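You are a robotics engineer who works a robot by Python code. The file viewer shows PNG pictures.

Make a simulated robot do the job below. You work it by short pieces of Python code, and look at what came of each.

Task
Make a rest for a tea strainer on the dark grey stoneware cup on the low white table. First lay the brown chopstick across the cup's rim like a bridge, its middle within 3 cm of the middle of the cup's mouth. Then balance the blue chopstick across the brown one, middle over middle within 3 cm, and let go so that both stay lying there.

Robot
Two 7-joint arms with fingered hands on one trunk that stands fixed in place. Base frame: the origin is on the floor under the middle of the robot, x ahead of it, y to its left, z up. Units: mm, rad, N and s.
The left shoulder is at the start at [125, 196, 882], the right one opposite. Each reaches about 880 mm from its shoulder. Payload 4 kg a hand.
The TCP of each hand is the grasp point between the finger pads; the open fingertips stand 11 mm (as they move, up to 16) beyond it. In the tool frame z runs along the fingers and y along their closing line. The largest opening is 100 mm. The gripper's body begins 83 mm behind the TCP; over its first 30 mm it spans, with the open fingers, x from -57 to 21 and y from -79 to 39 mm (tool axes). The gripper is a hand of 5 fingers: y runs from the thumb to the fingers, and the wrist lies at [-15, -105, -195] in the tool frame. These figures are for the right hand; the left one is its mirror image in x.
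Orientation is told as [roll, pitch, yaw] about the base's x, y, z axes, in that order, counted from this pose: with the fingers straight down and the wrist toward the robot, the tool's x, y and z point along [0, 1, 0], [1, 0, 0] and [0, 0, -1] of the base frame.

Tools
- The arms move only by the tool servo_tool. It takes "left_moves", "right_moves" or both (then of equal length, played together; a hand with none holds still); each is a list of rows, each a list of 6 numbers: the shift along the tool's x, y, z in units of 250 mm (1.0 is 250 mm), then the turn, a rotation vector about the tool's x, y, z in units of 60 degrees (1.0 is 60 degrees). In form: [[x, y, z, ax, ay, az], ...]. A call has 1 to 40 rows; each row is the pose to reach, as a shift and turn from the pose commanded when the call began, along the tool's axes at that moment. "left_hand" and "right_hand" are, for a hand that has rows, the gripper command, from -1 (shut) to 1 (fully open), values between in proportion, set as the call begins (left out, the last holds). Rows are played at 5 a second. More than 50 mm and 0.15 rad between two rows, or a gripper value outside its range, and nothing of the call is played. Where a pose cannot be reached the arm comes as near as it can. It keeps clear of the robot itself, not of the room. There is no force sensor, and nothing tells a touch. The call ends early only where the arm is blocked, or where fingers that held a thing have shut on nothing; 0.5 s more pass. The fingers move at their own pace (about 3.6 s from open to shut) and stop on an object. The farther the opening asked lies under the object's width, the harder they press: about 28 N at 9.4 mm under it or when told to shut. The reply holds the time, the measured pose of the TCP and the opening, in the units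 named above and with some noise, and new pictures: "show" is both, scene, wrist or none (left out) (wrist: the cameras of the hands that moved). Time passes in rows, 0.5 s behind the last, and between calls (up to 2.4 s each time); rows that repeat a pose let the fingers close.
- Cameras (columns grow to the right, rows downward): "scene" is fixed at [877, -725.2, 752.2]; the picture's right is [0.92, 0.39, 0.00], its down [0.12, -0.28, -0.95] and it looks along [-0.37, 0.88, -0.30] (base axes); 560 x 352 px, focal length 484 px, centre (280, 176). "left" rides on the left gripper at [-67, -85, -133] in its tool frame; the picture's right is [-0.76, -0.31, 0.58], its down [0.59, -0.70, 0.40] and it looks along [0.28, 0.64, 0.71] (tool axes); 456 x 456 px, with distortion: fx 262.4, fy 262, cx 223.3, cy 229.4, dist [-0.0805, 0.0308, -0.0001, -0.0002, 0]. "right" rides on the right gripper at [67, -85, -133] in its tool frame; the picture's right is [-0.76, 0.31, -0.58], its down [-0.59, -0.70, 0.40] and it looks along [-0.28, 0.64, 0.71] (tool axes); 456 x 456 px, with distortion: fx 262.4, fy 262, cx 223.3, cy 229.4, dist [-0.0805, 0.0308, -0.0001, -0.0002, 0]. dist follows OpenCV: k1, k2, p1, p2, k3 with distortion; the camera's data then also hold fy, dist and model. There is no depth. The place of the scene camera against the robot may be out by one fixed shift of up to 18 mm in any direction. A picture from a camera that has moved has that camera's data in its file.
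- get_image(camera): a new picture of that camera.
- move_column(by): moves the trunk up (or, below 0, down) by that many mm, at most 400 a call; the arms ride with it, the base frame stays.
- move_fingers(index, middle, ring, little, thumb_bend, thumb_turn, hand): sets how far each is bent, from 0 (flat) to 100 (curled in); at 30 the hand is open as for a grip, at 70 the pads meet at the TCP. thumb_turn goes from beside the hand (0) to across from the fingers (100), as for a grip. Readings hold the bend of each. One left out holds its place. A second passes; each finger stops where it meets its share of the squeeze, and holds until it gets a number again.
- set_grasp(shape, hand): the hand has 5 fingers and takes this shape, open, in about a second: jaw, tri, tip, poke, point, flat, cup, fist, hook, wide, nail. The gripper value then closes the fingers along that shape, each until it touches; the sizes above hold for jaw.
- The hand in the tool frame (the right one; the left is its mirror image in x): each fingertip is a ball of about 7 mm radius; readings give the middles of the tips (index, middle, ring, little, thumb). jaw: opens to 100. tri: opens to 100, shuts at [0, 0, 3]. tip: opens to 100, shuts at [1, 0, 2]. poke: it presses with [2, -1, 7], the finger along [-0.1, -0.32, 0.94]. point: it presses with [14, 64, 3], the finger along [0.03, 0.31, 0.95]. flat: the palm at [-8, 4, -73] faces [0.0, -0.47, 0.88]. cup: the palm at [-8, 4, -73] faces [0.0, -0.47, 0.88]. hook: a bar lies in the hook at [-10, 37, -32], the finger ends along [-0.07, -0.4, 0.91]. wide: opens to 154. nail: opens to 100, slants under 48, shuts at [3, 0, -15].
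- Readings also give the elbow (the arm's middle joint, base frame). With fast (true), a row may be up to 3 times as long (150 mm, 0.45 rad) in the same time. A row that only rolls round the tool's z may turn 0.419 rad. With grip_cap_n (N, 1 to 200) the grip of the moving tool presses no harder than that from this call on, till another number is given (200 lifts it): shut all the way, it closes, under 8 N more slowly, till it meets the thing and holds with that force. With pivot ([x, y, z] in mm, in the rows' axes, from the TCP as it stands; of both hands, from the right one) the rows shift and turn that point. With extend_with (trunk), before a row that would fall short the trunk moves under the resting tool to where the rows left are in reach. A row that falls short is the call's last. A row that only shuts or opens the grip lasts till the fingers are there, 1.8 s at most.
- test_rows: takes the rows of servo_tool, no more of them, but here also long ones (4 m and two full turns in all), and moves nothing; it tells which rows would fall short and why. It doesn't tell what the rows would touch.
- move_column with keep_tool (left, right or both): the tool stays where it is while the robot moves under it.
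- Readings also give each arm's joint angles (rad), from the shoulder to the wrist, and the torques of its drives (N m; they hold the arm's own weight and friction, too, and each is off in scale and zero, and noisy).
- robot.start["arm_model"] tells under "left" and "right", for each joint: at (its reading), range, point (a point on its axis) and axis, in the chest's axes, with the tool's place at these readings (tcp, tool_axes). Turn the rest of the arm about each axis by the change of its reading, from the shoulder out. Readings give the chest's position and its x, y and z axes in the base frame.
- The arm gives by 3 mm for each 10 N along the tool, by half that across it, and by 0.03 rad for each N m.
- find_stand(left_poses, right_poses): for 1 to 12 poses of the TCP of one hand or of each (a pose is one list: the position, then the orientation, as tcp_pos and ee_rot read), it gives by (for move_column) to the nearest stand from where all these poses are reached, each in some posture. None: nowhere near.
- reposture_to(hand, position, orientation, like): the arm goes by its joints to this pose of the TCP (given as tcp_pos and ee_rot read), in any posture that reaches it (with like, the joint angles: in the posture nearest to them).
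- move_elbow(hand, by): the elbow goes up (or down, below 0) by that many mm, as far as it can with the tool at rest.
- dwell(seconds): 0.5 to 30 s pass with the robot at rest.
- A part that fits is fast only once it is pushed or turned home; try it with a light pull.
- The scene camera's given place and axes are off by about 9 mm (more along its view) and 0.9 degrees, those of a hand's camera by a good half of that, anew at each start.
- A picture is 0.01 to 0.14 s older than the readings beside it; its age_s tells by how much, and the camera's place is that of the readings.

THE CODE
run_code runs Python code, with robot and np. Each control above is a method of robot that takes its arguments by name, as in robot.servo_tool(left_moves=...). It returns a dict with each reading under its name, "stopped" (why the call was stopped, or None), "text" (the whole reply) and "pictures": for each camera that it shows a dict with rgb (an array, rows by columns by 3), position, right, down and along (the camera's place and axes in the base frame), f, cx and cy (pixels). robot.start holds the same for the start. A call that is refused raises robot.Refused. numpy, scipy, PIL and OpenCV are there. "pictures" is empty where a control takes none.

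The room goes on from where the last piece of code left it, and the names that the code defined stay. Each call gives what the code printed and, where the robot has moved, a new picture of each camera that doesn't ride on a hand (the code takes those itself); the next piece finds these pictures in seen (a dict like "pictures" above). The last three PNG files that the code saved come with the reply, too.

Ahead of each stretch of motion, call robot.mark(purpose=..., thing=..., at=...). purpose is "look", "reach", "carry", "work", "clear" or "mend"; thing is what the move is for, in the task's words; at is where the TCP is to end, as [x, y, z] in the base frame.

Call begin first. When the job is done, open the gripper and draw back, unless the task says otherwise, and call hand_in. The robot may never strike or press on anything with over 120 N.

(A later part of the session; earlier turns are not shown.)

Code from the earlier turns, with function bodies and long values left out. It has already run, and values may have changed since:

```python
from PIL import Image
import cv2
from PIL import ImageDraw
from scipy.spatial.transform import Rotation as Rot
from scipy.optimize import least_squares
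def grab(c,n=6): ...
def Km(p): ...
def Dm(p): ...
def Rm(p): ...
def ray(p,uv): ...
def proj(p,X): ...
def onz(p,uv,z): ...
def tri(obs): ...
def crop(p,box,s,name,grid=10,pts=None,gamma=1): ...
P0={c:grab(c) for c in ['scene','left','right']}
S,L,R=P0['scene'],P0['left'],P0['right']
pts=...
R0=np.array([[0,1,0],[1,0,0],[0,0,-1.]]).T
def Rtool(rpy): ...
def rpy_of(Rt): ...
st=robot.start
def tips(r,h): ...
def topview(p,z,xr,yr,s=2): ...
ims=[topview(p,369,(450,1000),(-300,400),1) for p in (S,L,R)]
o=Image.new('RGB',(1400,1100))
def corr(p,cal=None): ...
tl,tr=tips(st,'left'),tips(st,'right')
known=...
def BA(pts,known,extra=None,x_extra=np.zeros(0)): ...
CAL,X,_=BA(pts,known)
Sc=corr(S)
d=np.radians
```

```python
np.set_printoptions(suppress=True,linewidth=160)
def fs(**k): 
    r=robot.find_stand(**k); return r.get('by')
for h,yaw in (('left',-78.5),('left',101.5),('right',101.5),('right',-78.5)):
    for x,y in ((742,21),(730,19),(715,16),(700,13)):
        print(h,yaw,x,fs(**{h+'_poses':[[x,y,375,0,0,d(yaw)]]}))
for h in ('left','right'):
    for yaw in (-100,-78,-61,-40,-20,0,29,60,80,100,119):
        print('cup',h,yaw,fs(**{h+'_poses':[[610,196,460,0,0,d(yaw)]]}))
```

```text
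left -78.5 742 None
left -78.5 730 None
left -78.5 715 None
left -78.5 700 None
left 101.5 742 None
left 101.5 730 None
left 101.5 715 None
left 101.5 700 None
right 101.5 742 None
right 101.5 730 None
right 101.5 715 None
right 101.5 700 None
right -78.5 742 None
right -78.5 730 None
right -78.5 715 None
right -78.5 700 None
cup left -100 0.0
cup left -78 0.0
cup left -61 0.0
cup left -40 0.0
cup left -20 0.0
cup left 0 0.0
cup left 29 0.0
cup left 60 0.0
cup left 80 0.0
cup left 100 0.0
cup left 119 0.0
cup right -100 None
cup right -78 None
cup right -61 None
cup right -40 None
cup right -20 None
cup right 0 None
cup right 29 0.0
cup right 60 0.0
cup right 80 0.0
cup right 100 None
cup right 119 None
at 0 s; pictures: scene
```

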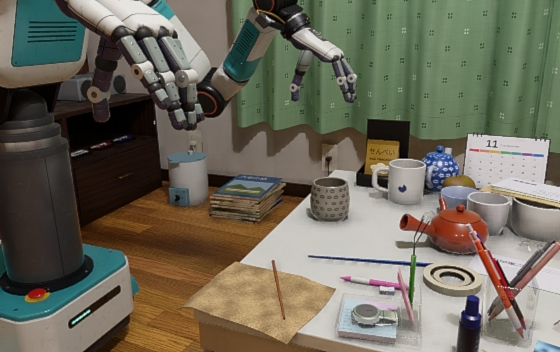

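```python
CMD={h:(np.array(st[h+'_tcp_pos'],float),Rtool([0,0,0])) for h in ('left','right')}
def rows_for(h,poses):
    p0,Rc=CMD[h]
    return [list(map(float,np.r_[Rc.T@(np.array(p)-p0)/250,Rot.from_matrix(Rc.T@Rt).as_rotvec()/d(60)])) for p,Rt in poses]
def Ryaw(y): return Rtool([0,0,d(y)])
for h,yaw in (('left',-78.5),('right',101.5)):
    r=robot.test_rows(**{h+'_moves':rows_for(h,[([700,19,480],Ryaw(yaw)),([735,19,420],Ryaw(yaw)),([735,19,365],Ryaw(yaw))])})
    print(r['text'])
for h,yaw in (('left',-78.5),('right',101.5)):
    for x,y in ((690,11),(675,8),(660,5),(645,2)):
        print(h,yaw,x,fs(**{h+'_poses':[[x,y,365,0,0,d(yaw)]]}))
u=np.array([np.cos(d(11.5)),np.sin(d(11.5)),0]); n=np.array([-u[1],u[0],0])
for h,yaw in (('left',-78.5),('right',101.5)):
  for lean in (5,10,15,20,25,30):
    Rt=Rot.from_rotvec(-n*d(lean)).as_matrix()@Ryaw(yaw)
    print(h,lean,Rt[:,2].round(2),[fs(**{h+'_poses':[[x,y,365,*map(float,rpy_of(Rt))]]}) for x,y in ((745,21),(730,19),(715,16),(700,13))])
```

```text
left hand would fall short: row 3 (row 3: the arm is stretched; short by 53.0 mm and 0.0 rad; the last pose is in reach with the trunk moved by -50.0 mm; with extend_with the robot looks for a place from which the rows are in reach)
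left fingertips at the last pose, as now bent (base frame): [[739.0, -36.0, 367.0], [756.0, -35.0, 363.0], [773.0, -32.0, 367.0], [787.0, -24.0, 388.0], [723.0, 76.0, 364.0]]
right hand would fall short: row 1, 2, 3 (row 1: joint 7 at its end (1 is at the shoulder); short by 222.0 mm and 0.977 rad; no clear posture reaches the last pose from here; with extend_with the robot looks for a place from which the rows are in reach)
right fingertips at the last pose, as now bent (base frame): [[718.0, 71.0, 365.0], [734.0, 77.0, 361.0], [751.0, 80.0, 365.0], [766.0, 79.0, 386.0], [746.0, -38.0, 362.0]]
left -78.5 690 None
left -78.5 675 None
left -78.5 660 0.0
left -78.5 645 0.0
right 101.5 690 None
right 101.5 675 None
right 101.5 660 None
right 101.5 645 None
left 5 [ 0.09  0.02 -1.  ] [None, None, None, None]
left 10 [ 0.17  0.03 -0.98] [None, None, None, None]
left 15 [ 0.25  0.05 -0.97] [None, None, None, 0.0]
left 20 [ 0.34  0.07 -0.94] [None, None, 0.0, 0.0]
left 25 [ 0.41  0.08 -0.91] [None, 0.0, 0.0, 0.0]
left 30 [ 0.49  0.1  -0.87] [0.0, 0.0, 0.0, 0.0]
right 5 [ 0.09  0.02 -1.  ] [None, None, None, None]
right 10 [ 0.17  0.03 -0.98] [None, None, None, None]
right 15 [ 0.25  0.05 -0.97] [None, None, None, None]
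right 20 [ 0.34  0.07 -0.94] [None, None, None, None]
right 25 [ 0.41  0.08 -0.91] [None, None, None, None]
right 30 [ 0.49  0.1  -0.87] [None, None, None, 0.0]
at 0 s; pictures: scene
```

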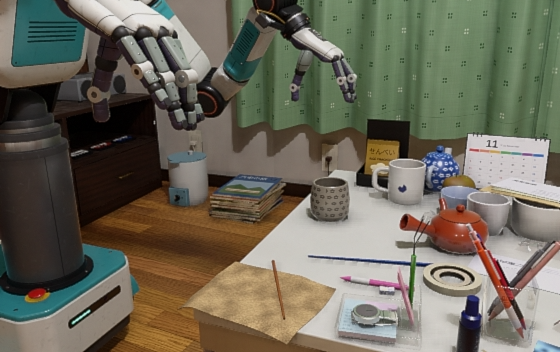

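```python
robot.mark(purpose="reach",thing="brown chopstick",at=[617,-108,372])
r=robot.move_column(by=-60)
print(r['text'])
for h in CMD: CMD[h]=(np.array(r[h+'_tcp_pos'],float),Rtool(r[h+'_ee_rot']))
for h in ('left','right'):
    t=robot.test_rows(**{h+'_moves':rows_for(h,[([617,-108,470],Ryaw(28)),([617,-108,362],Ryaw(28)),([617,-108,470],Ryaw(28)),([610,196,480],Ryaw(20 if h=='left' else 35)),([610,196,436],Ryaw(20 if h=='left' else 35))])})
    print(t['text'])
P1={c:dict(grab(c),cam=c) for c in ['scene','left','right']}
r1=r
```

```text
t: 1.3
left_tcp_pos: [583.0, 224.9, 556.1]
left_ee_rot: [0.0, 0.001, 0.001]
left_finger_gap: 99.7
left_shape: jaw
left_bend: [30.0, 30.0, 30.0, 30.0, 30.0, 98.0]
left_fingertips: [[-6.0, 55.4, -0.2], [11.2, 56.5, 3.7], [28.0, 57.7, 0.0], [43.7, 52.9, -20.8], [0.4, -58.0, 2.7]]
left_joint angles: [0.756, 0.485, -0.127, 2.257, 0.414, -1.801, 0.403]
left_joint torques: [7.86, 5.27, 1.35, 3.72, -0.37, 0.61, -0.05]
left_elbow: [268.6, 353.0, 537.3]
right_tcp_pos: [562.8, -314.2, 610.7]
right_ee_rot: [0.0, 0.0, 0.001]
right_finger_gap: 99.9
right_shape: jaw
right_bend: [30.0, 30.0, 30.0, 30.0, 30.0, 98.0]
right_fingertips: [[6.4, 54.9, 0.6], [-10.8, 57.0, 4.4], [-28.1, 57.2, -0.6], [-43.4, 52.5, -20.6], [0.9, -57.0, 3.4]]
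right_joint angles: [0.944, 1.354, -0.443, 2.264, -2.142, 1.278, -2.33]
right_joint torques: [8.74, 10.78, 8.18, 1.14, -0.51, -0.54, -0.09]
right_elbow: [215.8, -527.6, 755.4]
trunk travel left (down, up): [-26.0, 721.0]
chest position: [130.8, -1.6, 828.8]
chest axes: [[0.8996, 0.0001, -0.4367], [0.0, 1.0, 0.0], [0.4367, 0.0, 0.8996]]
every row is in reach
left fingertips at the last pose, as now bent (base frame): [[663.0, 209.0, 435.0], [659.0, 226.0, 431.0], [654.0, 242.0, 435.0], [644.0, 255.0, 456.0], [555.0, 176.0, 432.0]]
every row is in reach
right fingertips at the last pose, as now bent (base frame): [[652.0, 232.0, 435.0], [664.0, 219.0, 431.0], [673.0, 205.0, 435.0], [679.0, 190.0, 456.0], [563.0, 162.0, 432.0]]
at 1 s; pictures: scene
```

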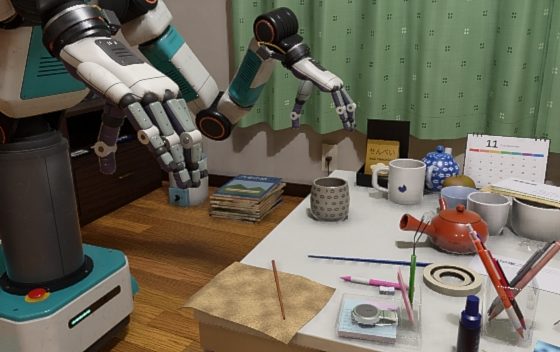

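```python
for x,y in ((735,20),(745,22),(755,24)):
    t=robot.test_rows(left_moves=rows_for('left',[([700,19,480],Ryaw(-78.5)),([x,y,420],Ryaw(-78.5)),([x,y,360],Ryaw(-78.5))]))
    print(t['text'])
crop(P1['left'],(0,0,456,456),3,'a.png',grid=20)
crop(P1['right'],(0,0,456,456),3,'b.png',grid=20)
```

```text
every row is in reach
left fingertips at the last pose, as now bent (base frame): [[739.0, -35.0, 359.0], [756.0, -34.0, 355.0], [773.0, -31.0, 359.0], [787.0, -23.0, 380.0], [723.0, 77.0, 356.0]]
every row is in reach
left fingertips at the last pose, as now bent (base frame): [[749.0, -33.0, 359.0], [766.0, -32.0, 355.0], [783.0, -29.0, 359.0], [797.0, -21.0, 380.0], [733.0, 79.0, 356.0]]
every row is in reach
left fingertips at the last pose, as now bent (base frame): [[759.0, -31.0, 359.0], [776.0, -30.0, 355.0], [793.0, -27.0, 359.0], [807.0, -19.0, 380.0], [743.0, 81.0, 356.0]]
at 1 s; pictures: scene, a.png, b.png
```

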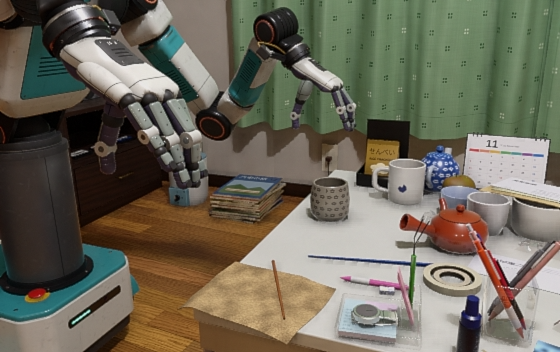

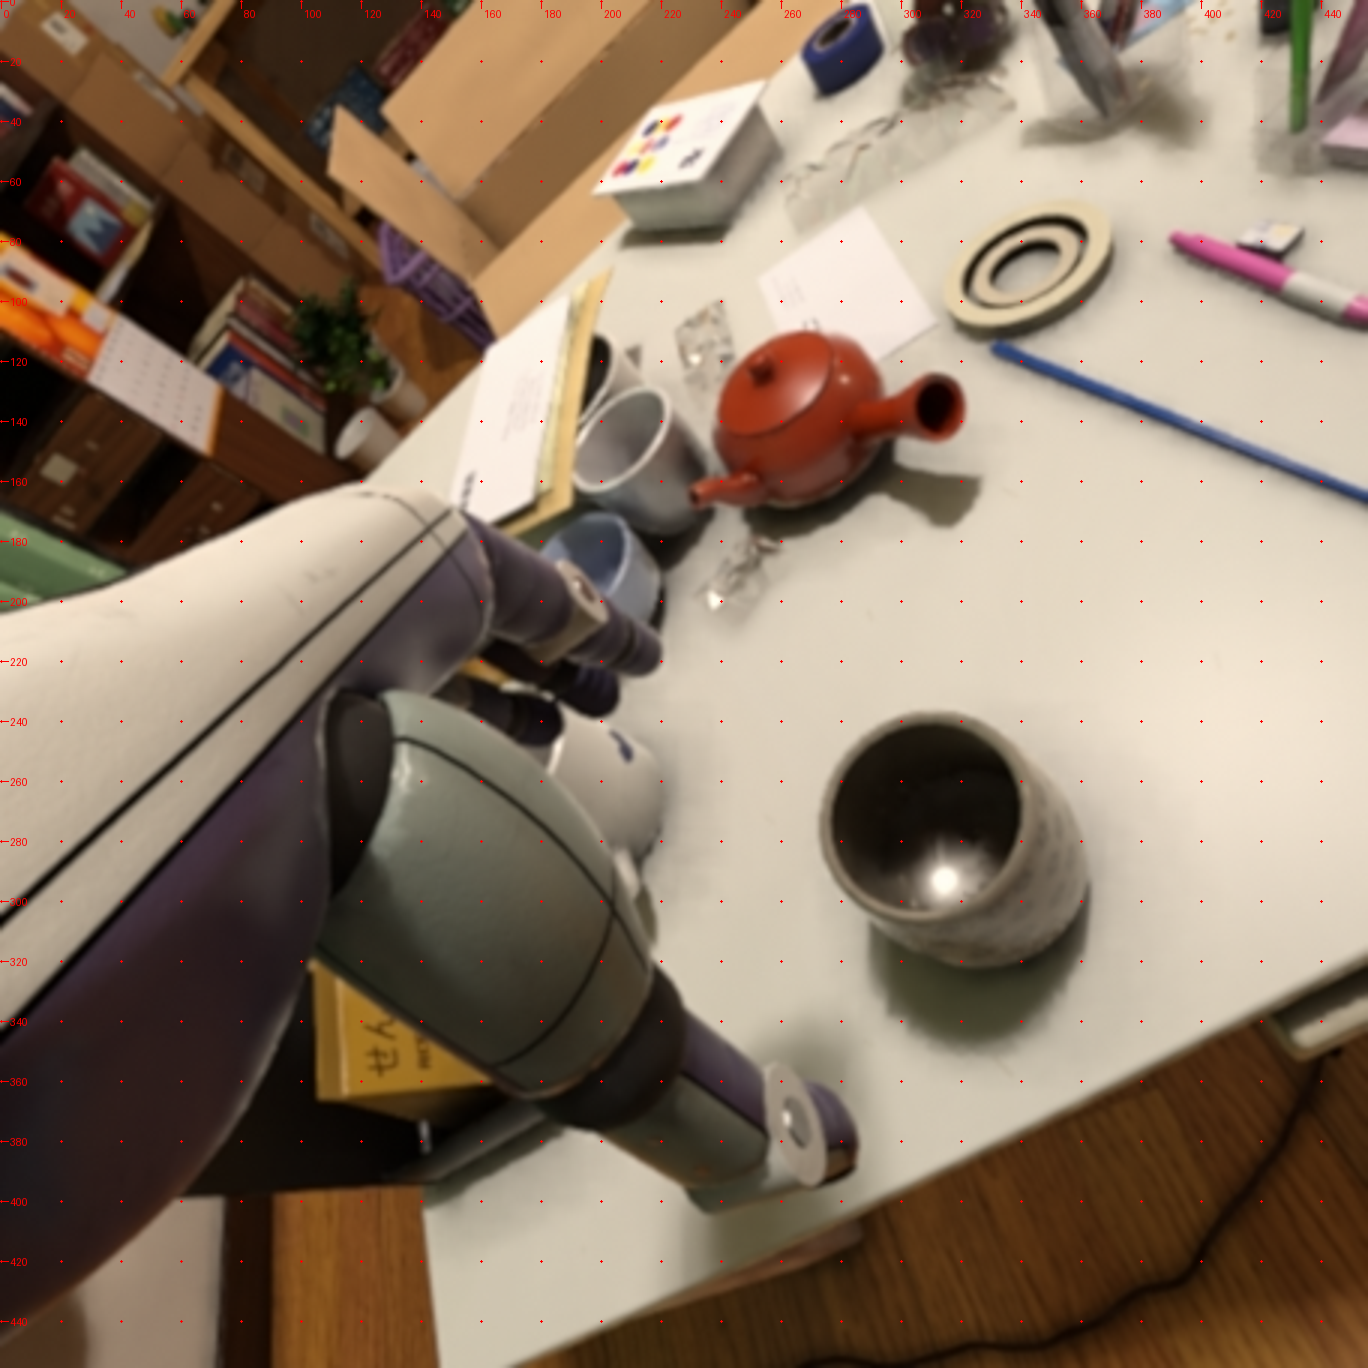

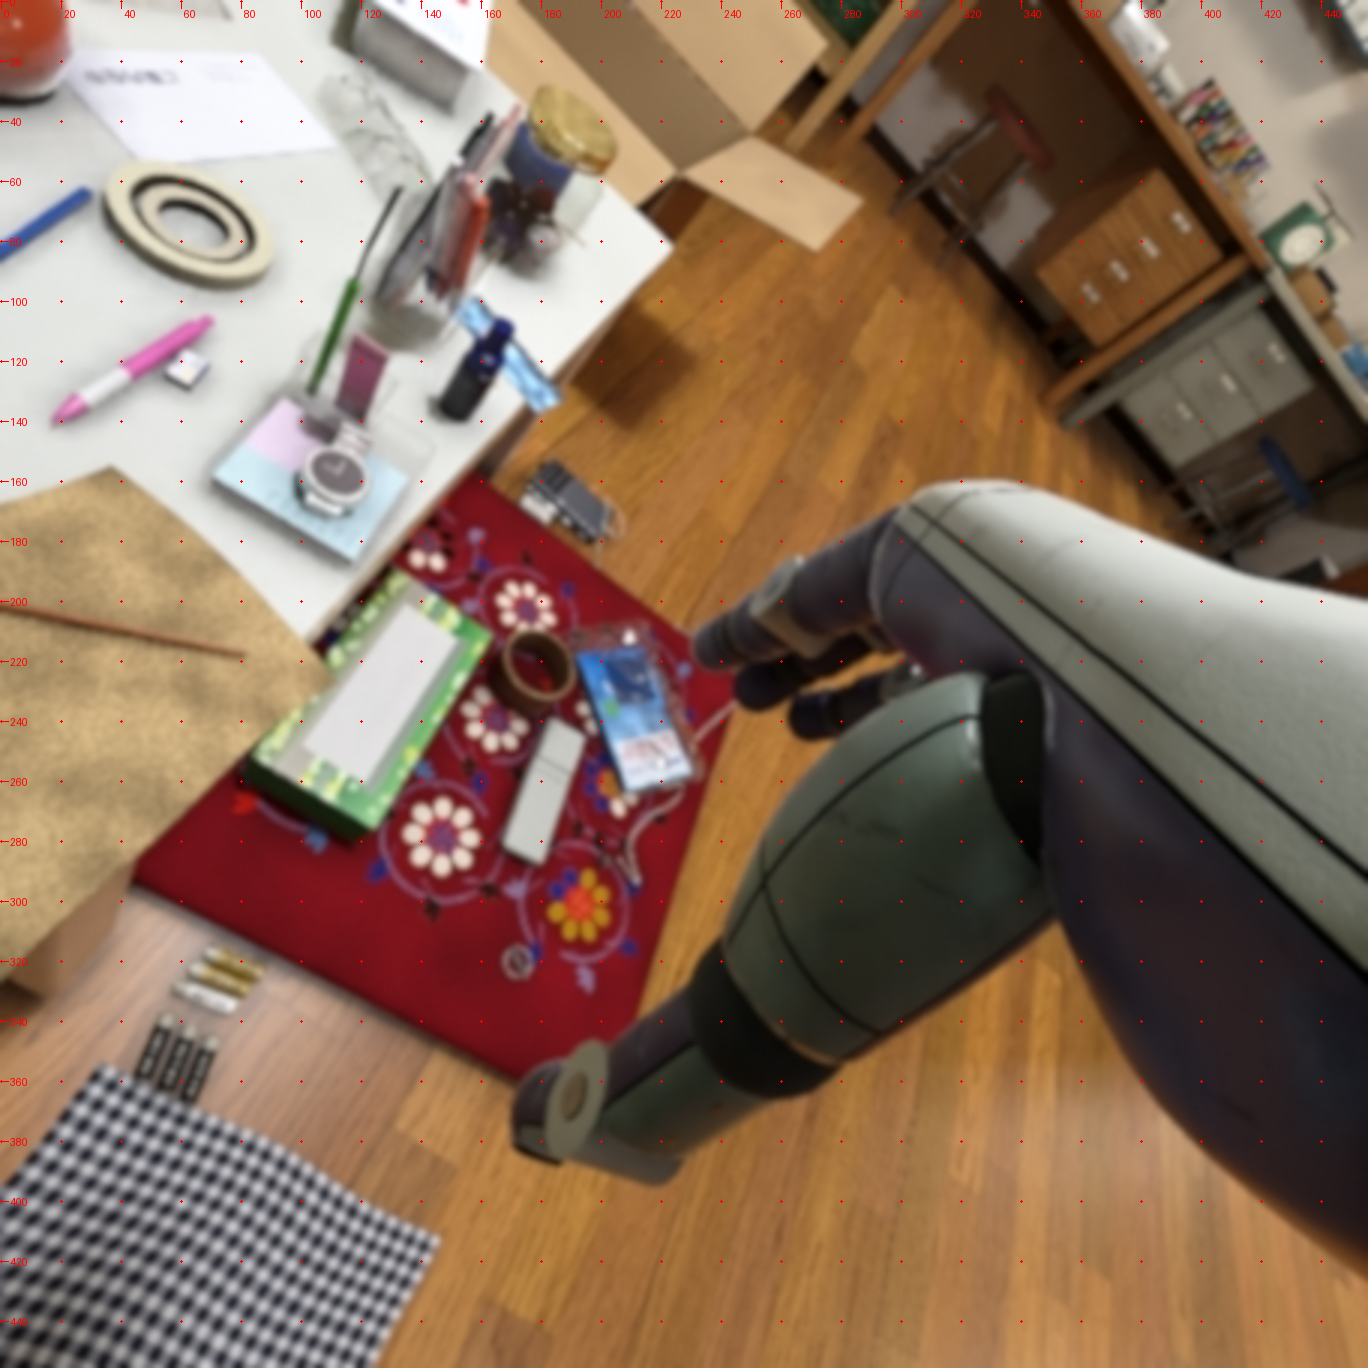

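```python
from scipy.interpolate import PchipInterpolator
def path(h,wps,step=35,rstep=0.11,n=None):
    p0,Rc=CMD[h]
    Ps=np.array([p0]+[w[0] for w in wps],float)
    Vs=np.array([np.zeros(3)]+[Rot.from_matrix(Rc.T@w[1]).as_rotvec() for w in wps])
    seg=np.maximum(np.linalg.norm(np.diff(Ps,axis=0),axis=1)/step,np.linalg.norm(np.diff(Vs,axis=0),axis=1)/rstep)+1e-6
    s=np.r_[0,np.cumsum(seg)]
    f=PchipInterpolator(s,np.hstack([Ps,Vs]))
    if n is None: n=max(1,int(np.ceil(s[-1]*1.25)))
    t=np.arange(1,n+1)/n; t=.5*t+.5*(3*t*t-2*t**3)
    return [(q[:3],Rc@Rot.from_rotvec(q[3:]).as_matrix()) for q in f(t*s[-1])]
def play(h,poses,grip=None,**k):
    a={h+'_moves':rows_for(h,poses)}
    if grip is not None: a[h+'_hand']=float(grip)
    r=robot.servo_tool(**a,**k)
    if r['stopped'] is None: CMD[h]=(np.array(poses[-1][0],float),poses[-1][1])
    else: print(r['text'])
    print('t',r['t'],'stopped',r['stopped'],'pos',r[h+'_tcp_pos'],'rot',r[h+'_ee_rot'],'gap',r[h+'_finger_gap'],'\n tips',r[h+'_fingertips'],'bend',r[h+'_bend'],'\n q',r[h+'_joint angles'],'tau',r[h+'_joint torques'],'elbow',r[h+'_elbow'],'chest',r['chest position'])
    return r
def G(c,n=8): return dict(grab(c,n),cam=c)
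robot.mark(purpose="reach",thing="brown chopstick",at=[617,-108,365])
r=robot.set_grasp(shape="nail",hand="left"); print(r['left_fingertips'],r['left_tcp_pos'],r['left_ee_rot'])
CMD['left']=(np.array([583,225,556.]),Ryaw(0))
r2=play('left',path('left',[([597,100,530],Ryaw(12)),([610,-45,475],Ryaw(24))]),grip=-0.6)
L2=G('left');S2=G('scene');R2=G('right')
crop(L2,(0,0,456,456),3,'a.png',grid=20,pts=proj(corr(L2),tips(r2,'left')))
crop(S2,(150,80,350,280),6,'b.png',grid=20,pts=proj(corr(S2),tips(r2,'left')),gamma=.7)
```

```text
[[-0.5, 54.9, 0.8], [8.5, -9.8, -28.7], [24.1, -14.5, -34.2], [35.1, -14.8, -40.4], [0.4, -58.0, 2.7]] [581.4, 224.4, 553.8] [0.0, 0.002, 0.001]
t 4.9 stopped None pos [609.7, -44.4, 471.9] rot [0.002, -0.001, 0.418] gap 19.8 
 tips [[-3.7, 17.2, -14.0], [8.5, -10.9, -31.5], [23.6, -16.0, -41.3], [33.3, -16.0, -48.4], [-3.0, -18.4, -14.8]] bend [72.0, 91.0, 94.0, 96.0, 48.0, 100.0] 
 q [1.0, -0.021, -0.86, 1.735, -0.229, -1.899, 1.15] tau [9.7, -5.68, 1.08, 5.68, -0.67, 0.3, -0.04] elbow [344.6, 165.1, 536.5] chest [131.0, -1.7, 828.4]
at 5 s; pictures: scene, a.png, b.png
```

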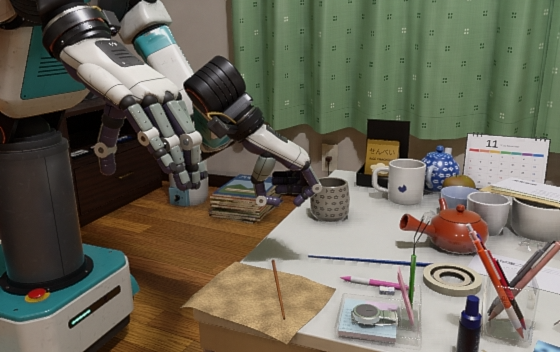

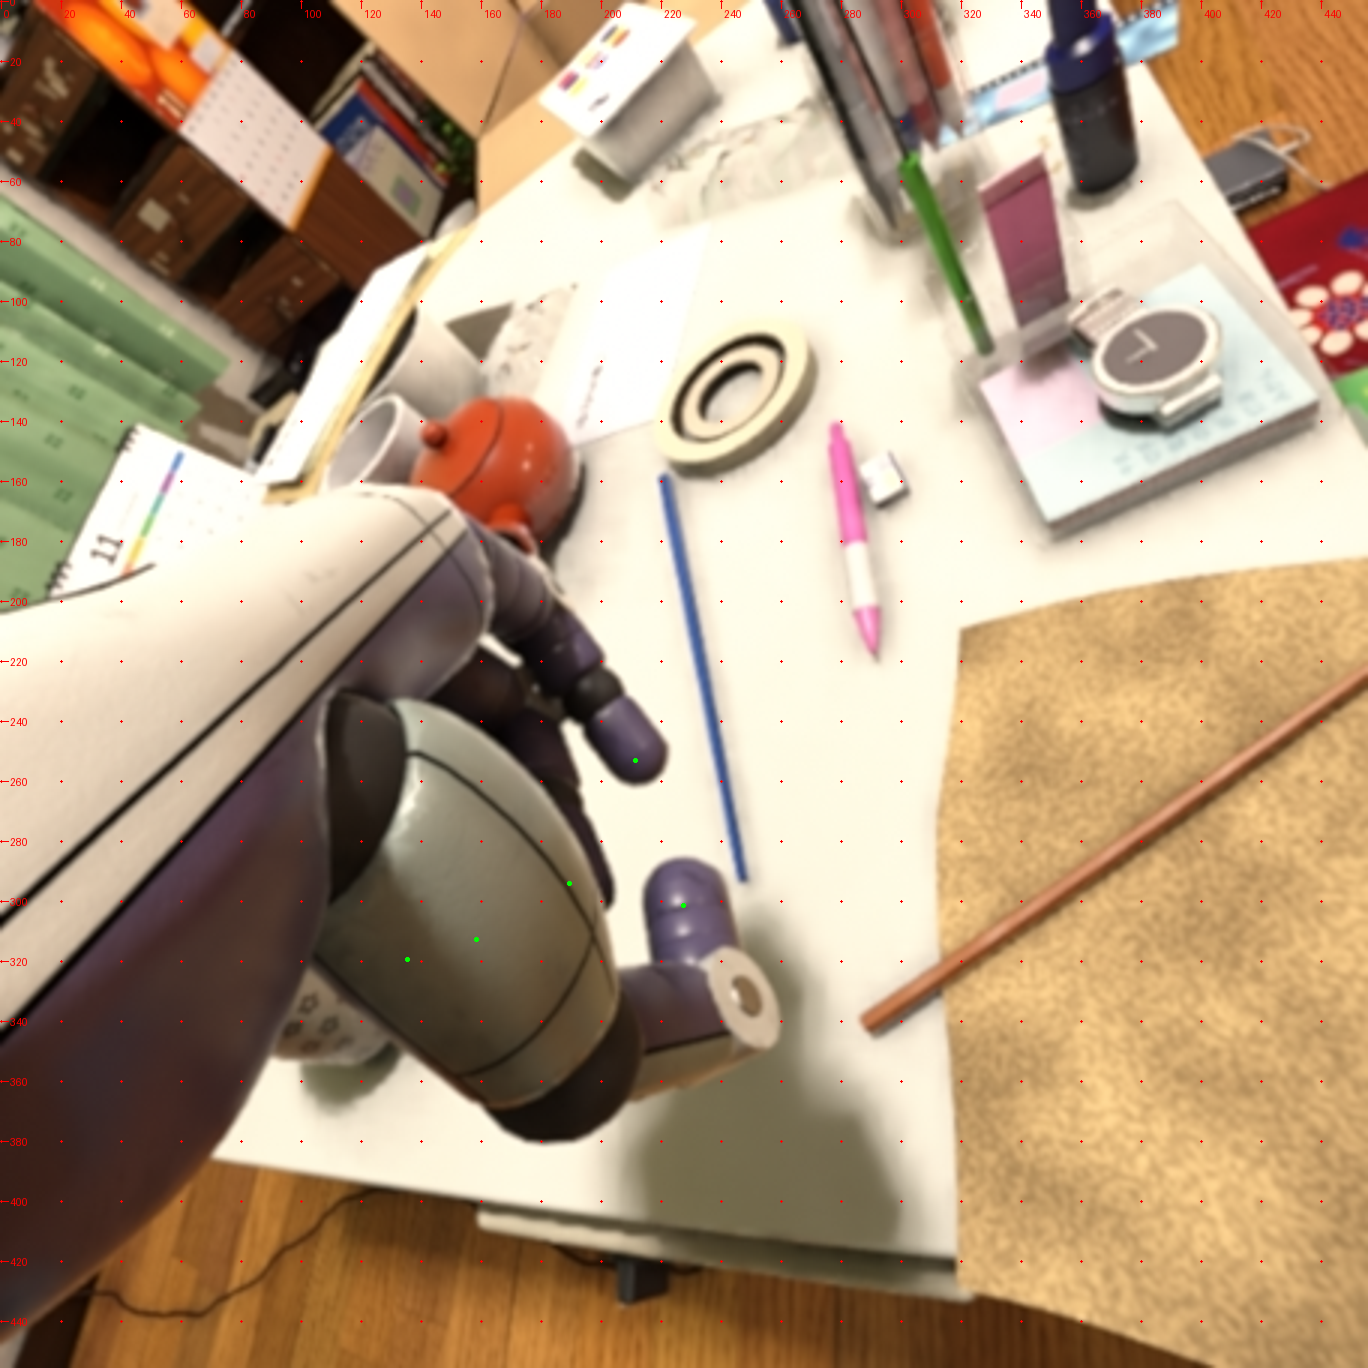

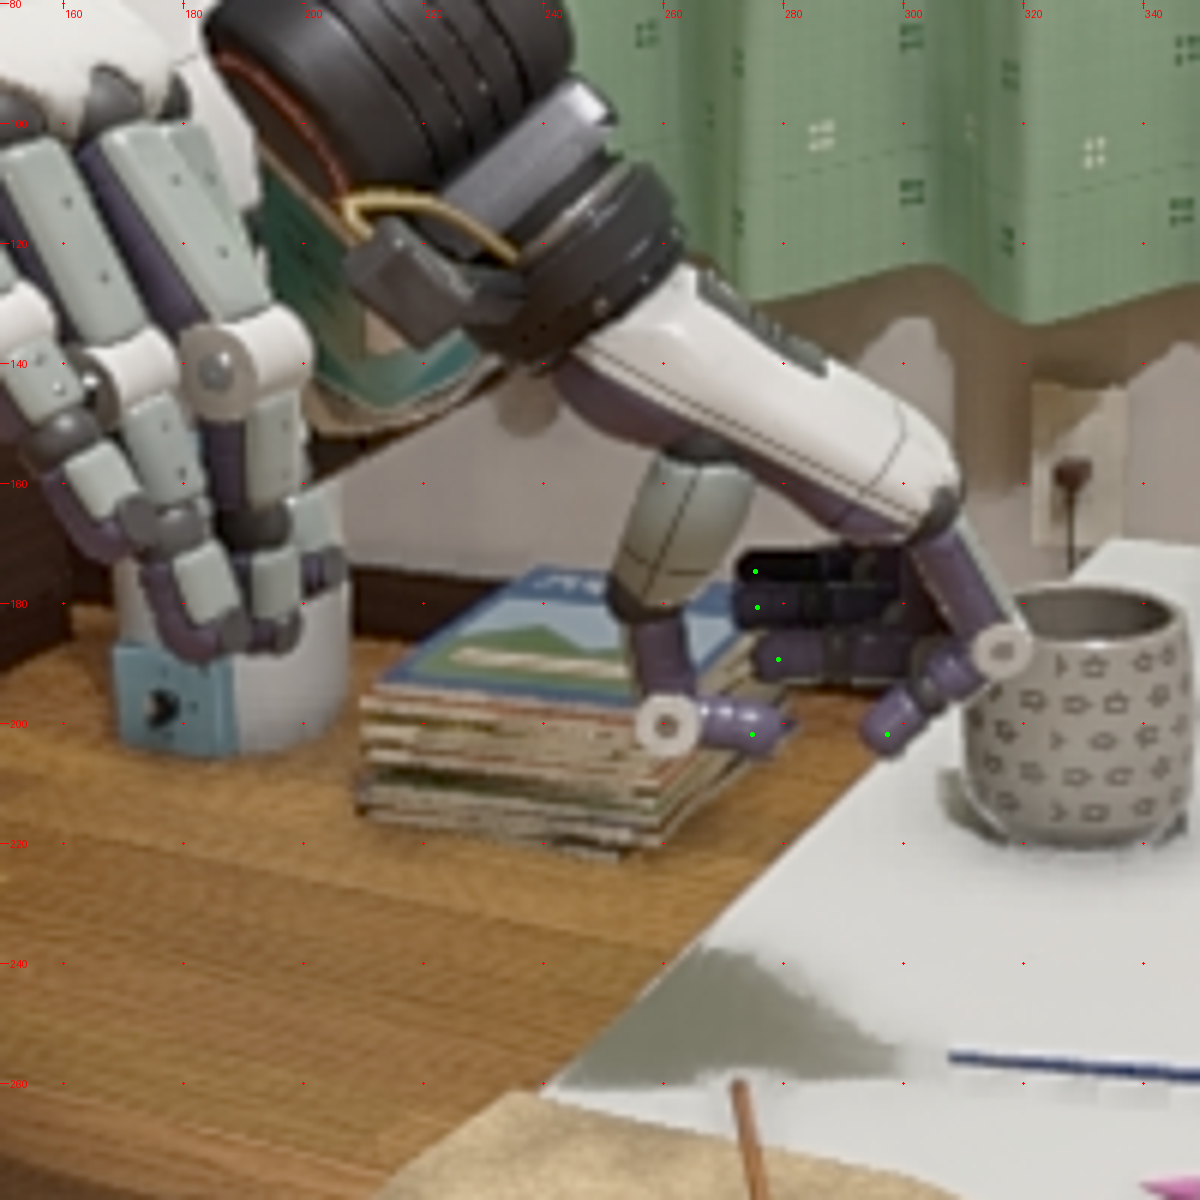

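```python
CMD['left']=(np.array([610,-45,472.]),Ryaw(24))
crop(L2,(190,130,330,360),6,'a.png')
crop(L2,(270,180,456,440),5,'b.png')
crop(L2,(200,70,456,200),6,'c.png')
```

```text
at 5 s; pictures: a.png, b.png, c.png
```

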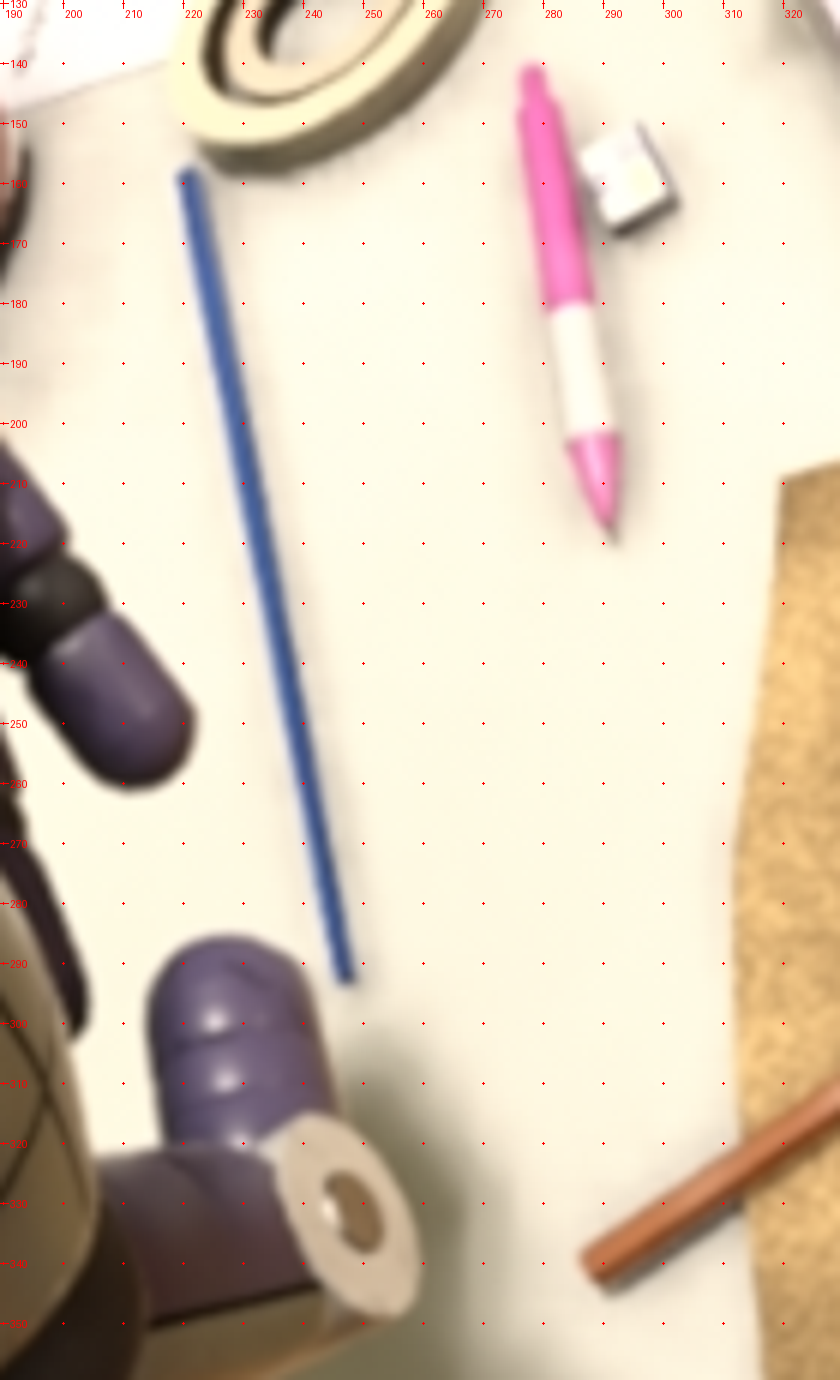

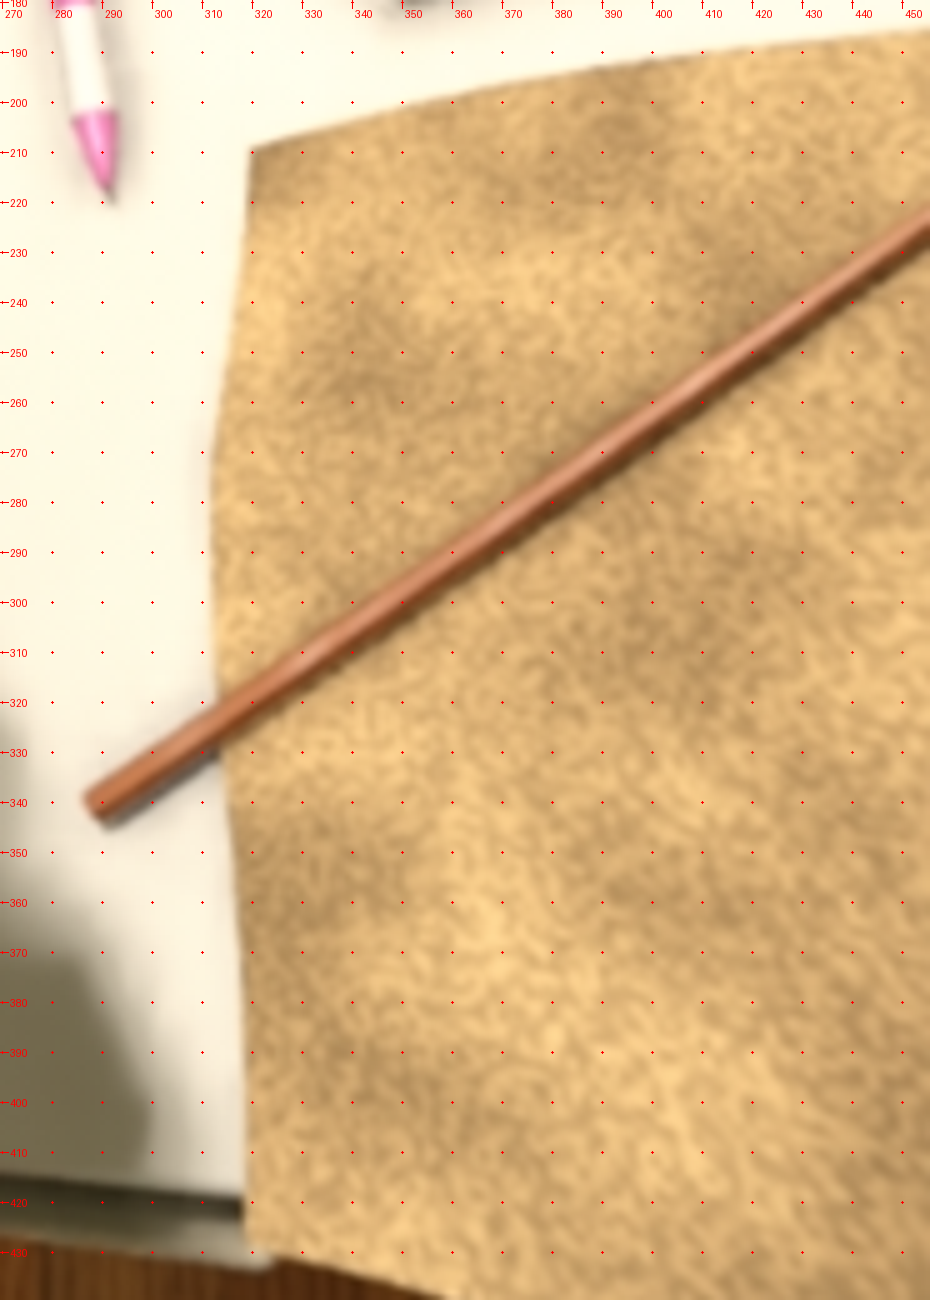

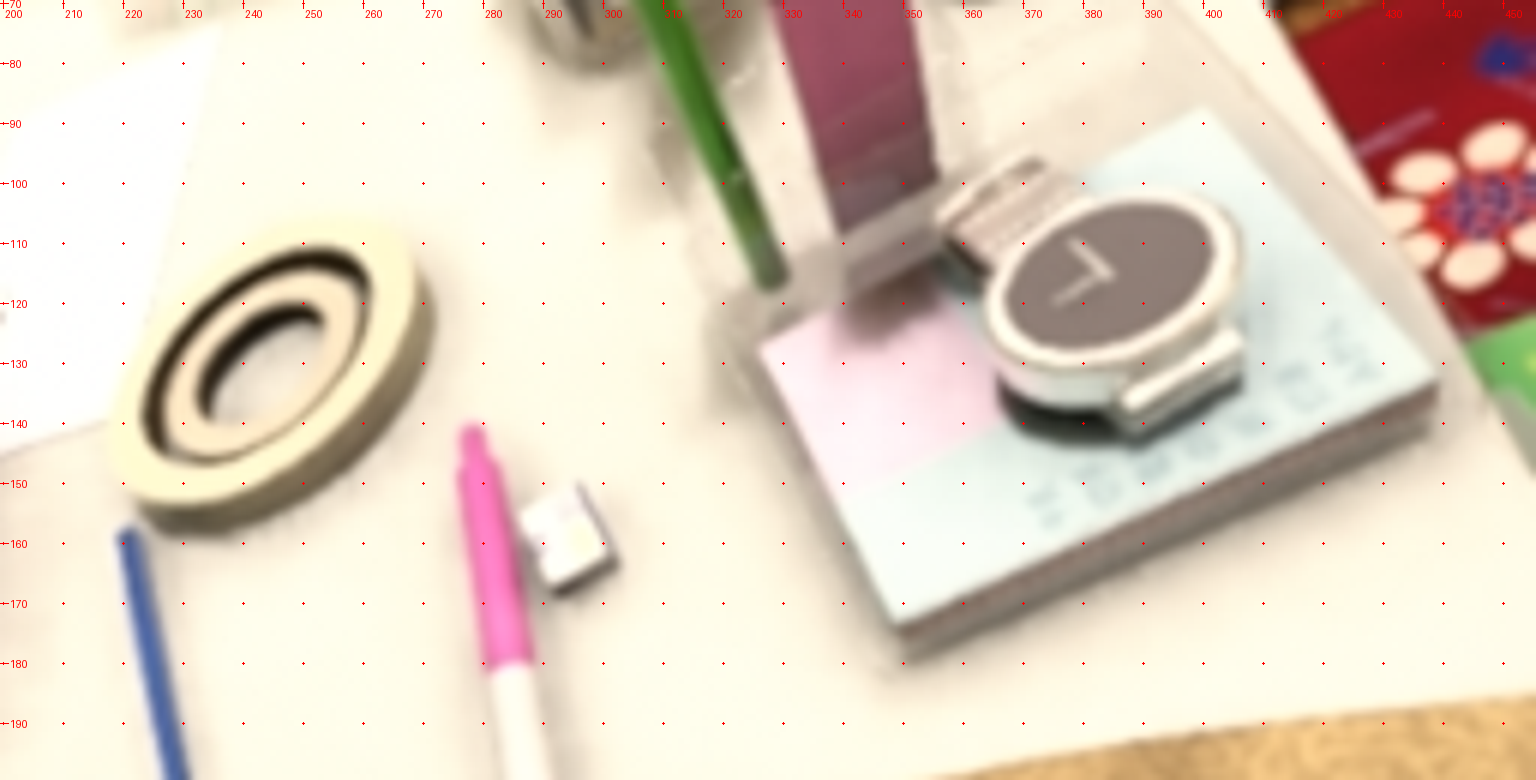

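```python
L1=P1['left']
pts['clothcorner'].append((L2,(319.4,209.2)))
pts['blueend'].append((L2,(220.6,158.3)))
pts['penend'].append((L2,(278,141)))
pts['watch'].append((L2,(384,115.3)))
pts['tape'].append((L2,(242,128.7)))
pts['eraser'].append((L2,(293.5,158.3)))
pts['pentip'].append((L2,(291.3,218.5)))
pts['bluetip']=[(S,(307.5,255.6)),(L2,(247.2,292.8))]
pts['brownend']=[(S,(272.6,260.7)),(L2,(287.8,341.4))]
pts['cloth2']=[(S,(235.3,261)),(L2,(318.5,428.8))]
pts['note1']=[(S,(338,329)),(L2,(439,132.5)),(R,(108,203.7))]
pts['knob'].append((L2,(144,145)))
pts['cup'].append((L1,(308,271.5)))
t2=tips(r2,'left')
known+=[(S2,t2[0],(297.2,201.8),.8),(S2,t2[4],(275,201.3),1),(L2,t2[0],(211.3,250.7),1.5),(L2,t2[4],(227.7,299),1.5)]
CAL,X,_=BA(pts,known)
print(np.linalg.norm(X['browntip']-X['brownend']),np.linalg.norm(X['bluetip']-X['blueend']))
v=X['brownend']-X['browntip'];print(np.degrees(np.arctan2(v[1],v[0])))
v=X['blueend']-X['bluetip'];print(np.degrees(np.arctan2(v[1],v[0])))
```

```text
scene [ 4.3 -7.4  5.4] [-0.0028  0.0052  0.0165]
left [-3.   2.6  4.7] [ 0.0071  0.0042 -0.0083]
right [0.3 1.5 1.2] [ 0.0063  0.0037 -0.0009]
cup [610.3 195.5 443.6] [1.  1.1 1.7] [[-0.5, 0.2], [0.2, -0.4], [-0.4, 0.2]]
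browntip [ 661.9 -189.1  373.1] [1.  1.3 1.8] [[-0.0, 0.0], [0.0, -0.0]]
pentip [703.2 -55.  373.7] [1.  1.4 1.7] [[-0.0, 0.1], [-0.2, 0.6], [-0.2, -0.4]]
clothcorner [705.7 -84.4 370.9] [1.  1.2 1.6] [[0.3, -0.3], [0.2, 0.3], [-0.0, 0.2]]
eraser [779.2 -66.5 376.4] [1.1 1.5 1.7] [[-0.0, 0.2], [0.2, -0.1], [0.4, -0.2], [-0.4, 0.3]]
penend [819.9 -49.8 374.2] [1.5 1.6 2.1] [[-0.0, 0.0], [-0.1, -0.2], [0.2, 0.0]]
blueend [838.   40.9 374. ] [1.5 1.8 1.9] [[0.1, 0.3], [-0.3, -0.2], [0.3, -0.4]]
tape [865.1  -0.7 382. ] [1.3 1.7 1.8] [[-0.0, 0.1], [0.0, -0.5], [0.4, -0.5], [0.0, 0.8]]
watch [ 769.5 -162.5  395.3] [1.1 1.1 1.6] [[-0.0, -0.1], [0.5, 0.2], [-0.2, 0.2]]
knob [865.9 143.3 439.6] [1.4 2.2 1.7] [[-0.5, 0.4], [-1.2, -1.2], [0.3, 0.5]]
handle [778.5  95.4 421.9] [1.3 1.7 1.6] [[0.8, -0.5], [0.7, 0.4]]
papercorner [889.   49.6 367.8] [2.1 2.  2.4] [[-0.4, -0.4], [-0.3, 0.5]]
bluetip [631.4  -0.9 373. ] [0.9 1.7 1.9] [[0.1, -0.1], [0.1, 0.1]]
brownend [583.1 -41.5 374.1] [0.8 1.4 1.9] [[0.1, -0.0], [0.0, 0.0]]
cloth2 [521.3 -59.8 371. ] [1.  1.3 2.1] [[-0.0, 0.0], [-0.0, -0.0]]
note1 [ 740.3 -196.5  380.6] [1.  1.1 1.6] [[-0.1, 0.1], [0.2, 0.1], [-0.2, -0.7]]
known [[0.7, -0.3], [0.5, -0.0], [-0.1, -0.4], [-0.8, 0.3], [0.3, -0.2], [-0.3, -0.0], [-0.7, 0.3], [0.2, 0.5], [-0.3, -0.1], [-0.4, 0.3], [0.1, -0.9], [0.1, 0.4]]
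167.27552851539178 210.8207579394981
118.12760164314827
11.438059308624407
at 5 s; pictures: none, as the robot has not moved
```

```python
PIN=np.array([-3.3,-0.5,-14.6])
gb=X['brownend']+0.44*(X['browntip']-X['brownend']); print(gb)
Rb=Ryaw(28.1)
tb=gb-Rb@PIN; tb[2]=364
robot.mark(purpose="reach",thing="brown chopstick",at=[float(v) for v in tb])
r3=play('left',path('left',[([tb[0]-1,tb[1]+8,415],Ryaw(27.7)),([tb[0],tb[1],378],Rb)],step=25),grip=-0.68)
L3=G('left');S3=G('scene');R3=G('right')
crop(L3,(100,130,420,420),4,'a.png',grid=10,pts=proj(corr(L3),np.vstack([tips(r3,'left')[[0,4]],X['brownend'],X['browntip'],gb,X['clothcorner']])))
crop(S3,(210,220,340,340),9,'b.png',grid=10,pts=proj(corr(S3),tips(r3,'left')),gamma=.7)
crop(R3,(0,140,120,300),7,'c.png',grid=10,pts=proj(corr(R3),tips(r3,'left')),gamma=.7)
```

```text
[ 617.76081454 -106.45539815  373.65489303]
t 7.0 stopped None pos [615.8, -103.7, 379.4] rot [-0.005, -0.001, 0.489] gap 16.5 
 tips [[-3.0, 16.0, -14.8], [7.4, -11.9, -32.4], [24.1, -17.5, -41.0], [33.3, -14.3, -49.5], [-2.1, -15.6, -14.6]] bend [74.0, 91.0, 94.0, 95.0, 48.0, 100.0] 
 q [1.18, -0.051, -1.232, 1.344, 0.016, -1.709, 1.62] tau [10.93, -6.54, 2.47, 5.16, -0.99, 0.05, -0.03] elbow [383.2, 149.7, 573.6] chest [131.0, -1.7, 828.6]
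at 7 s; pictures: scene, a.png, b.png, c.png
```

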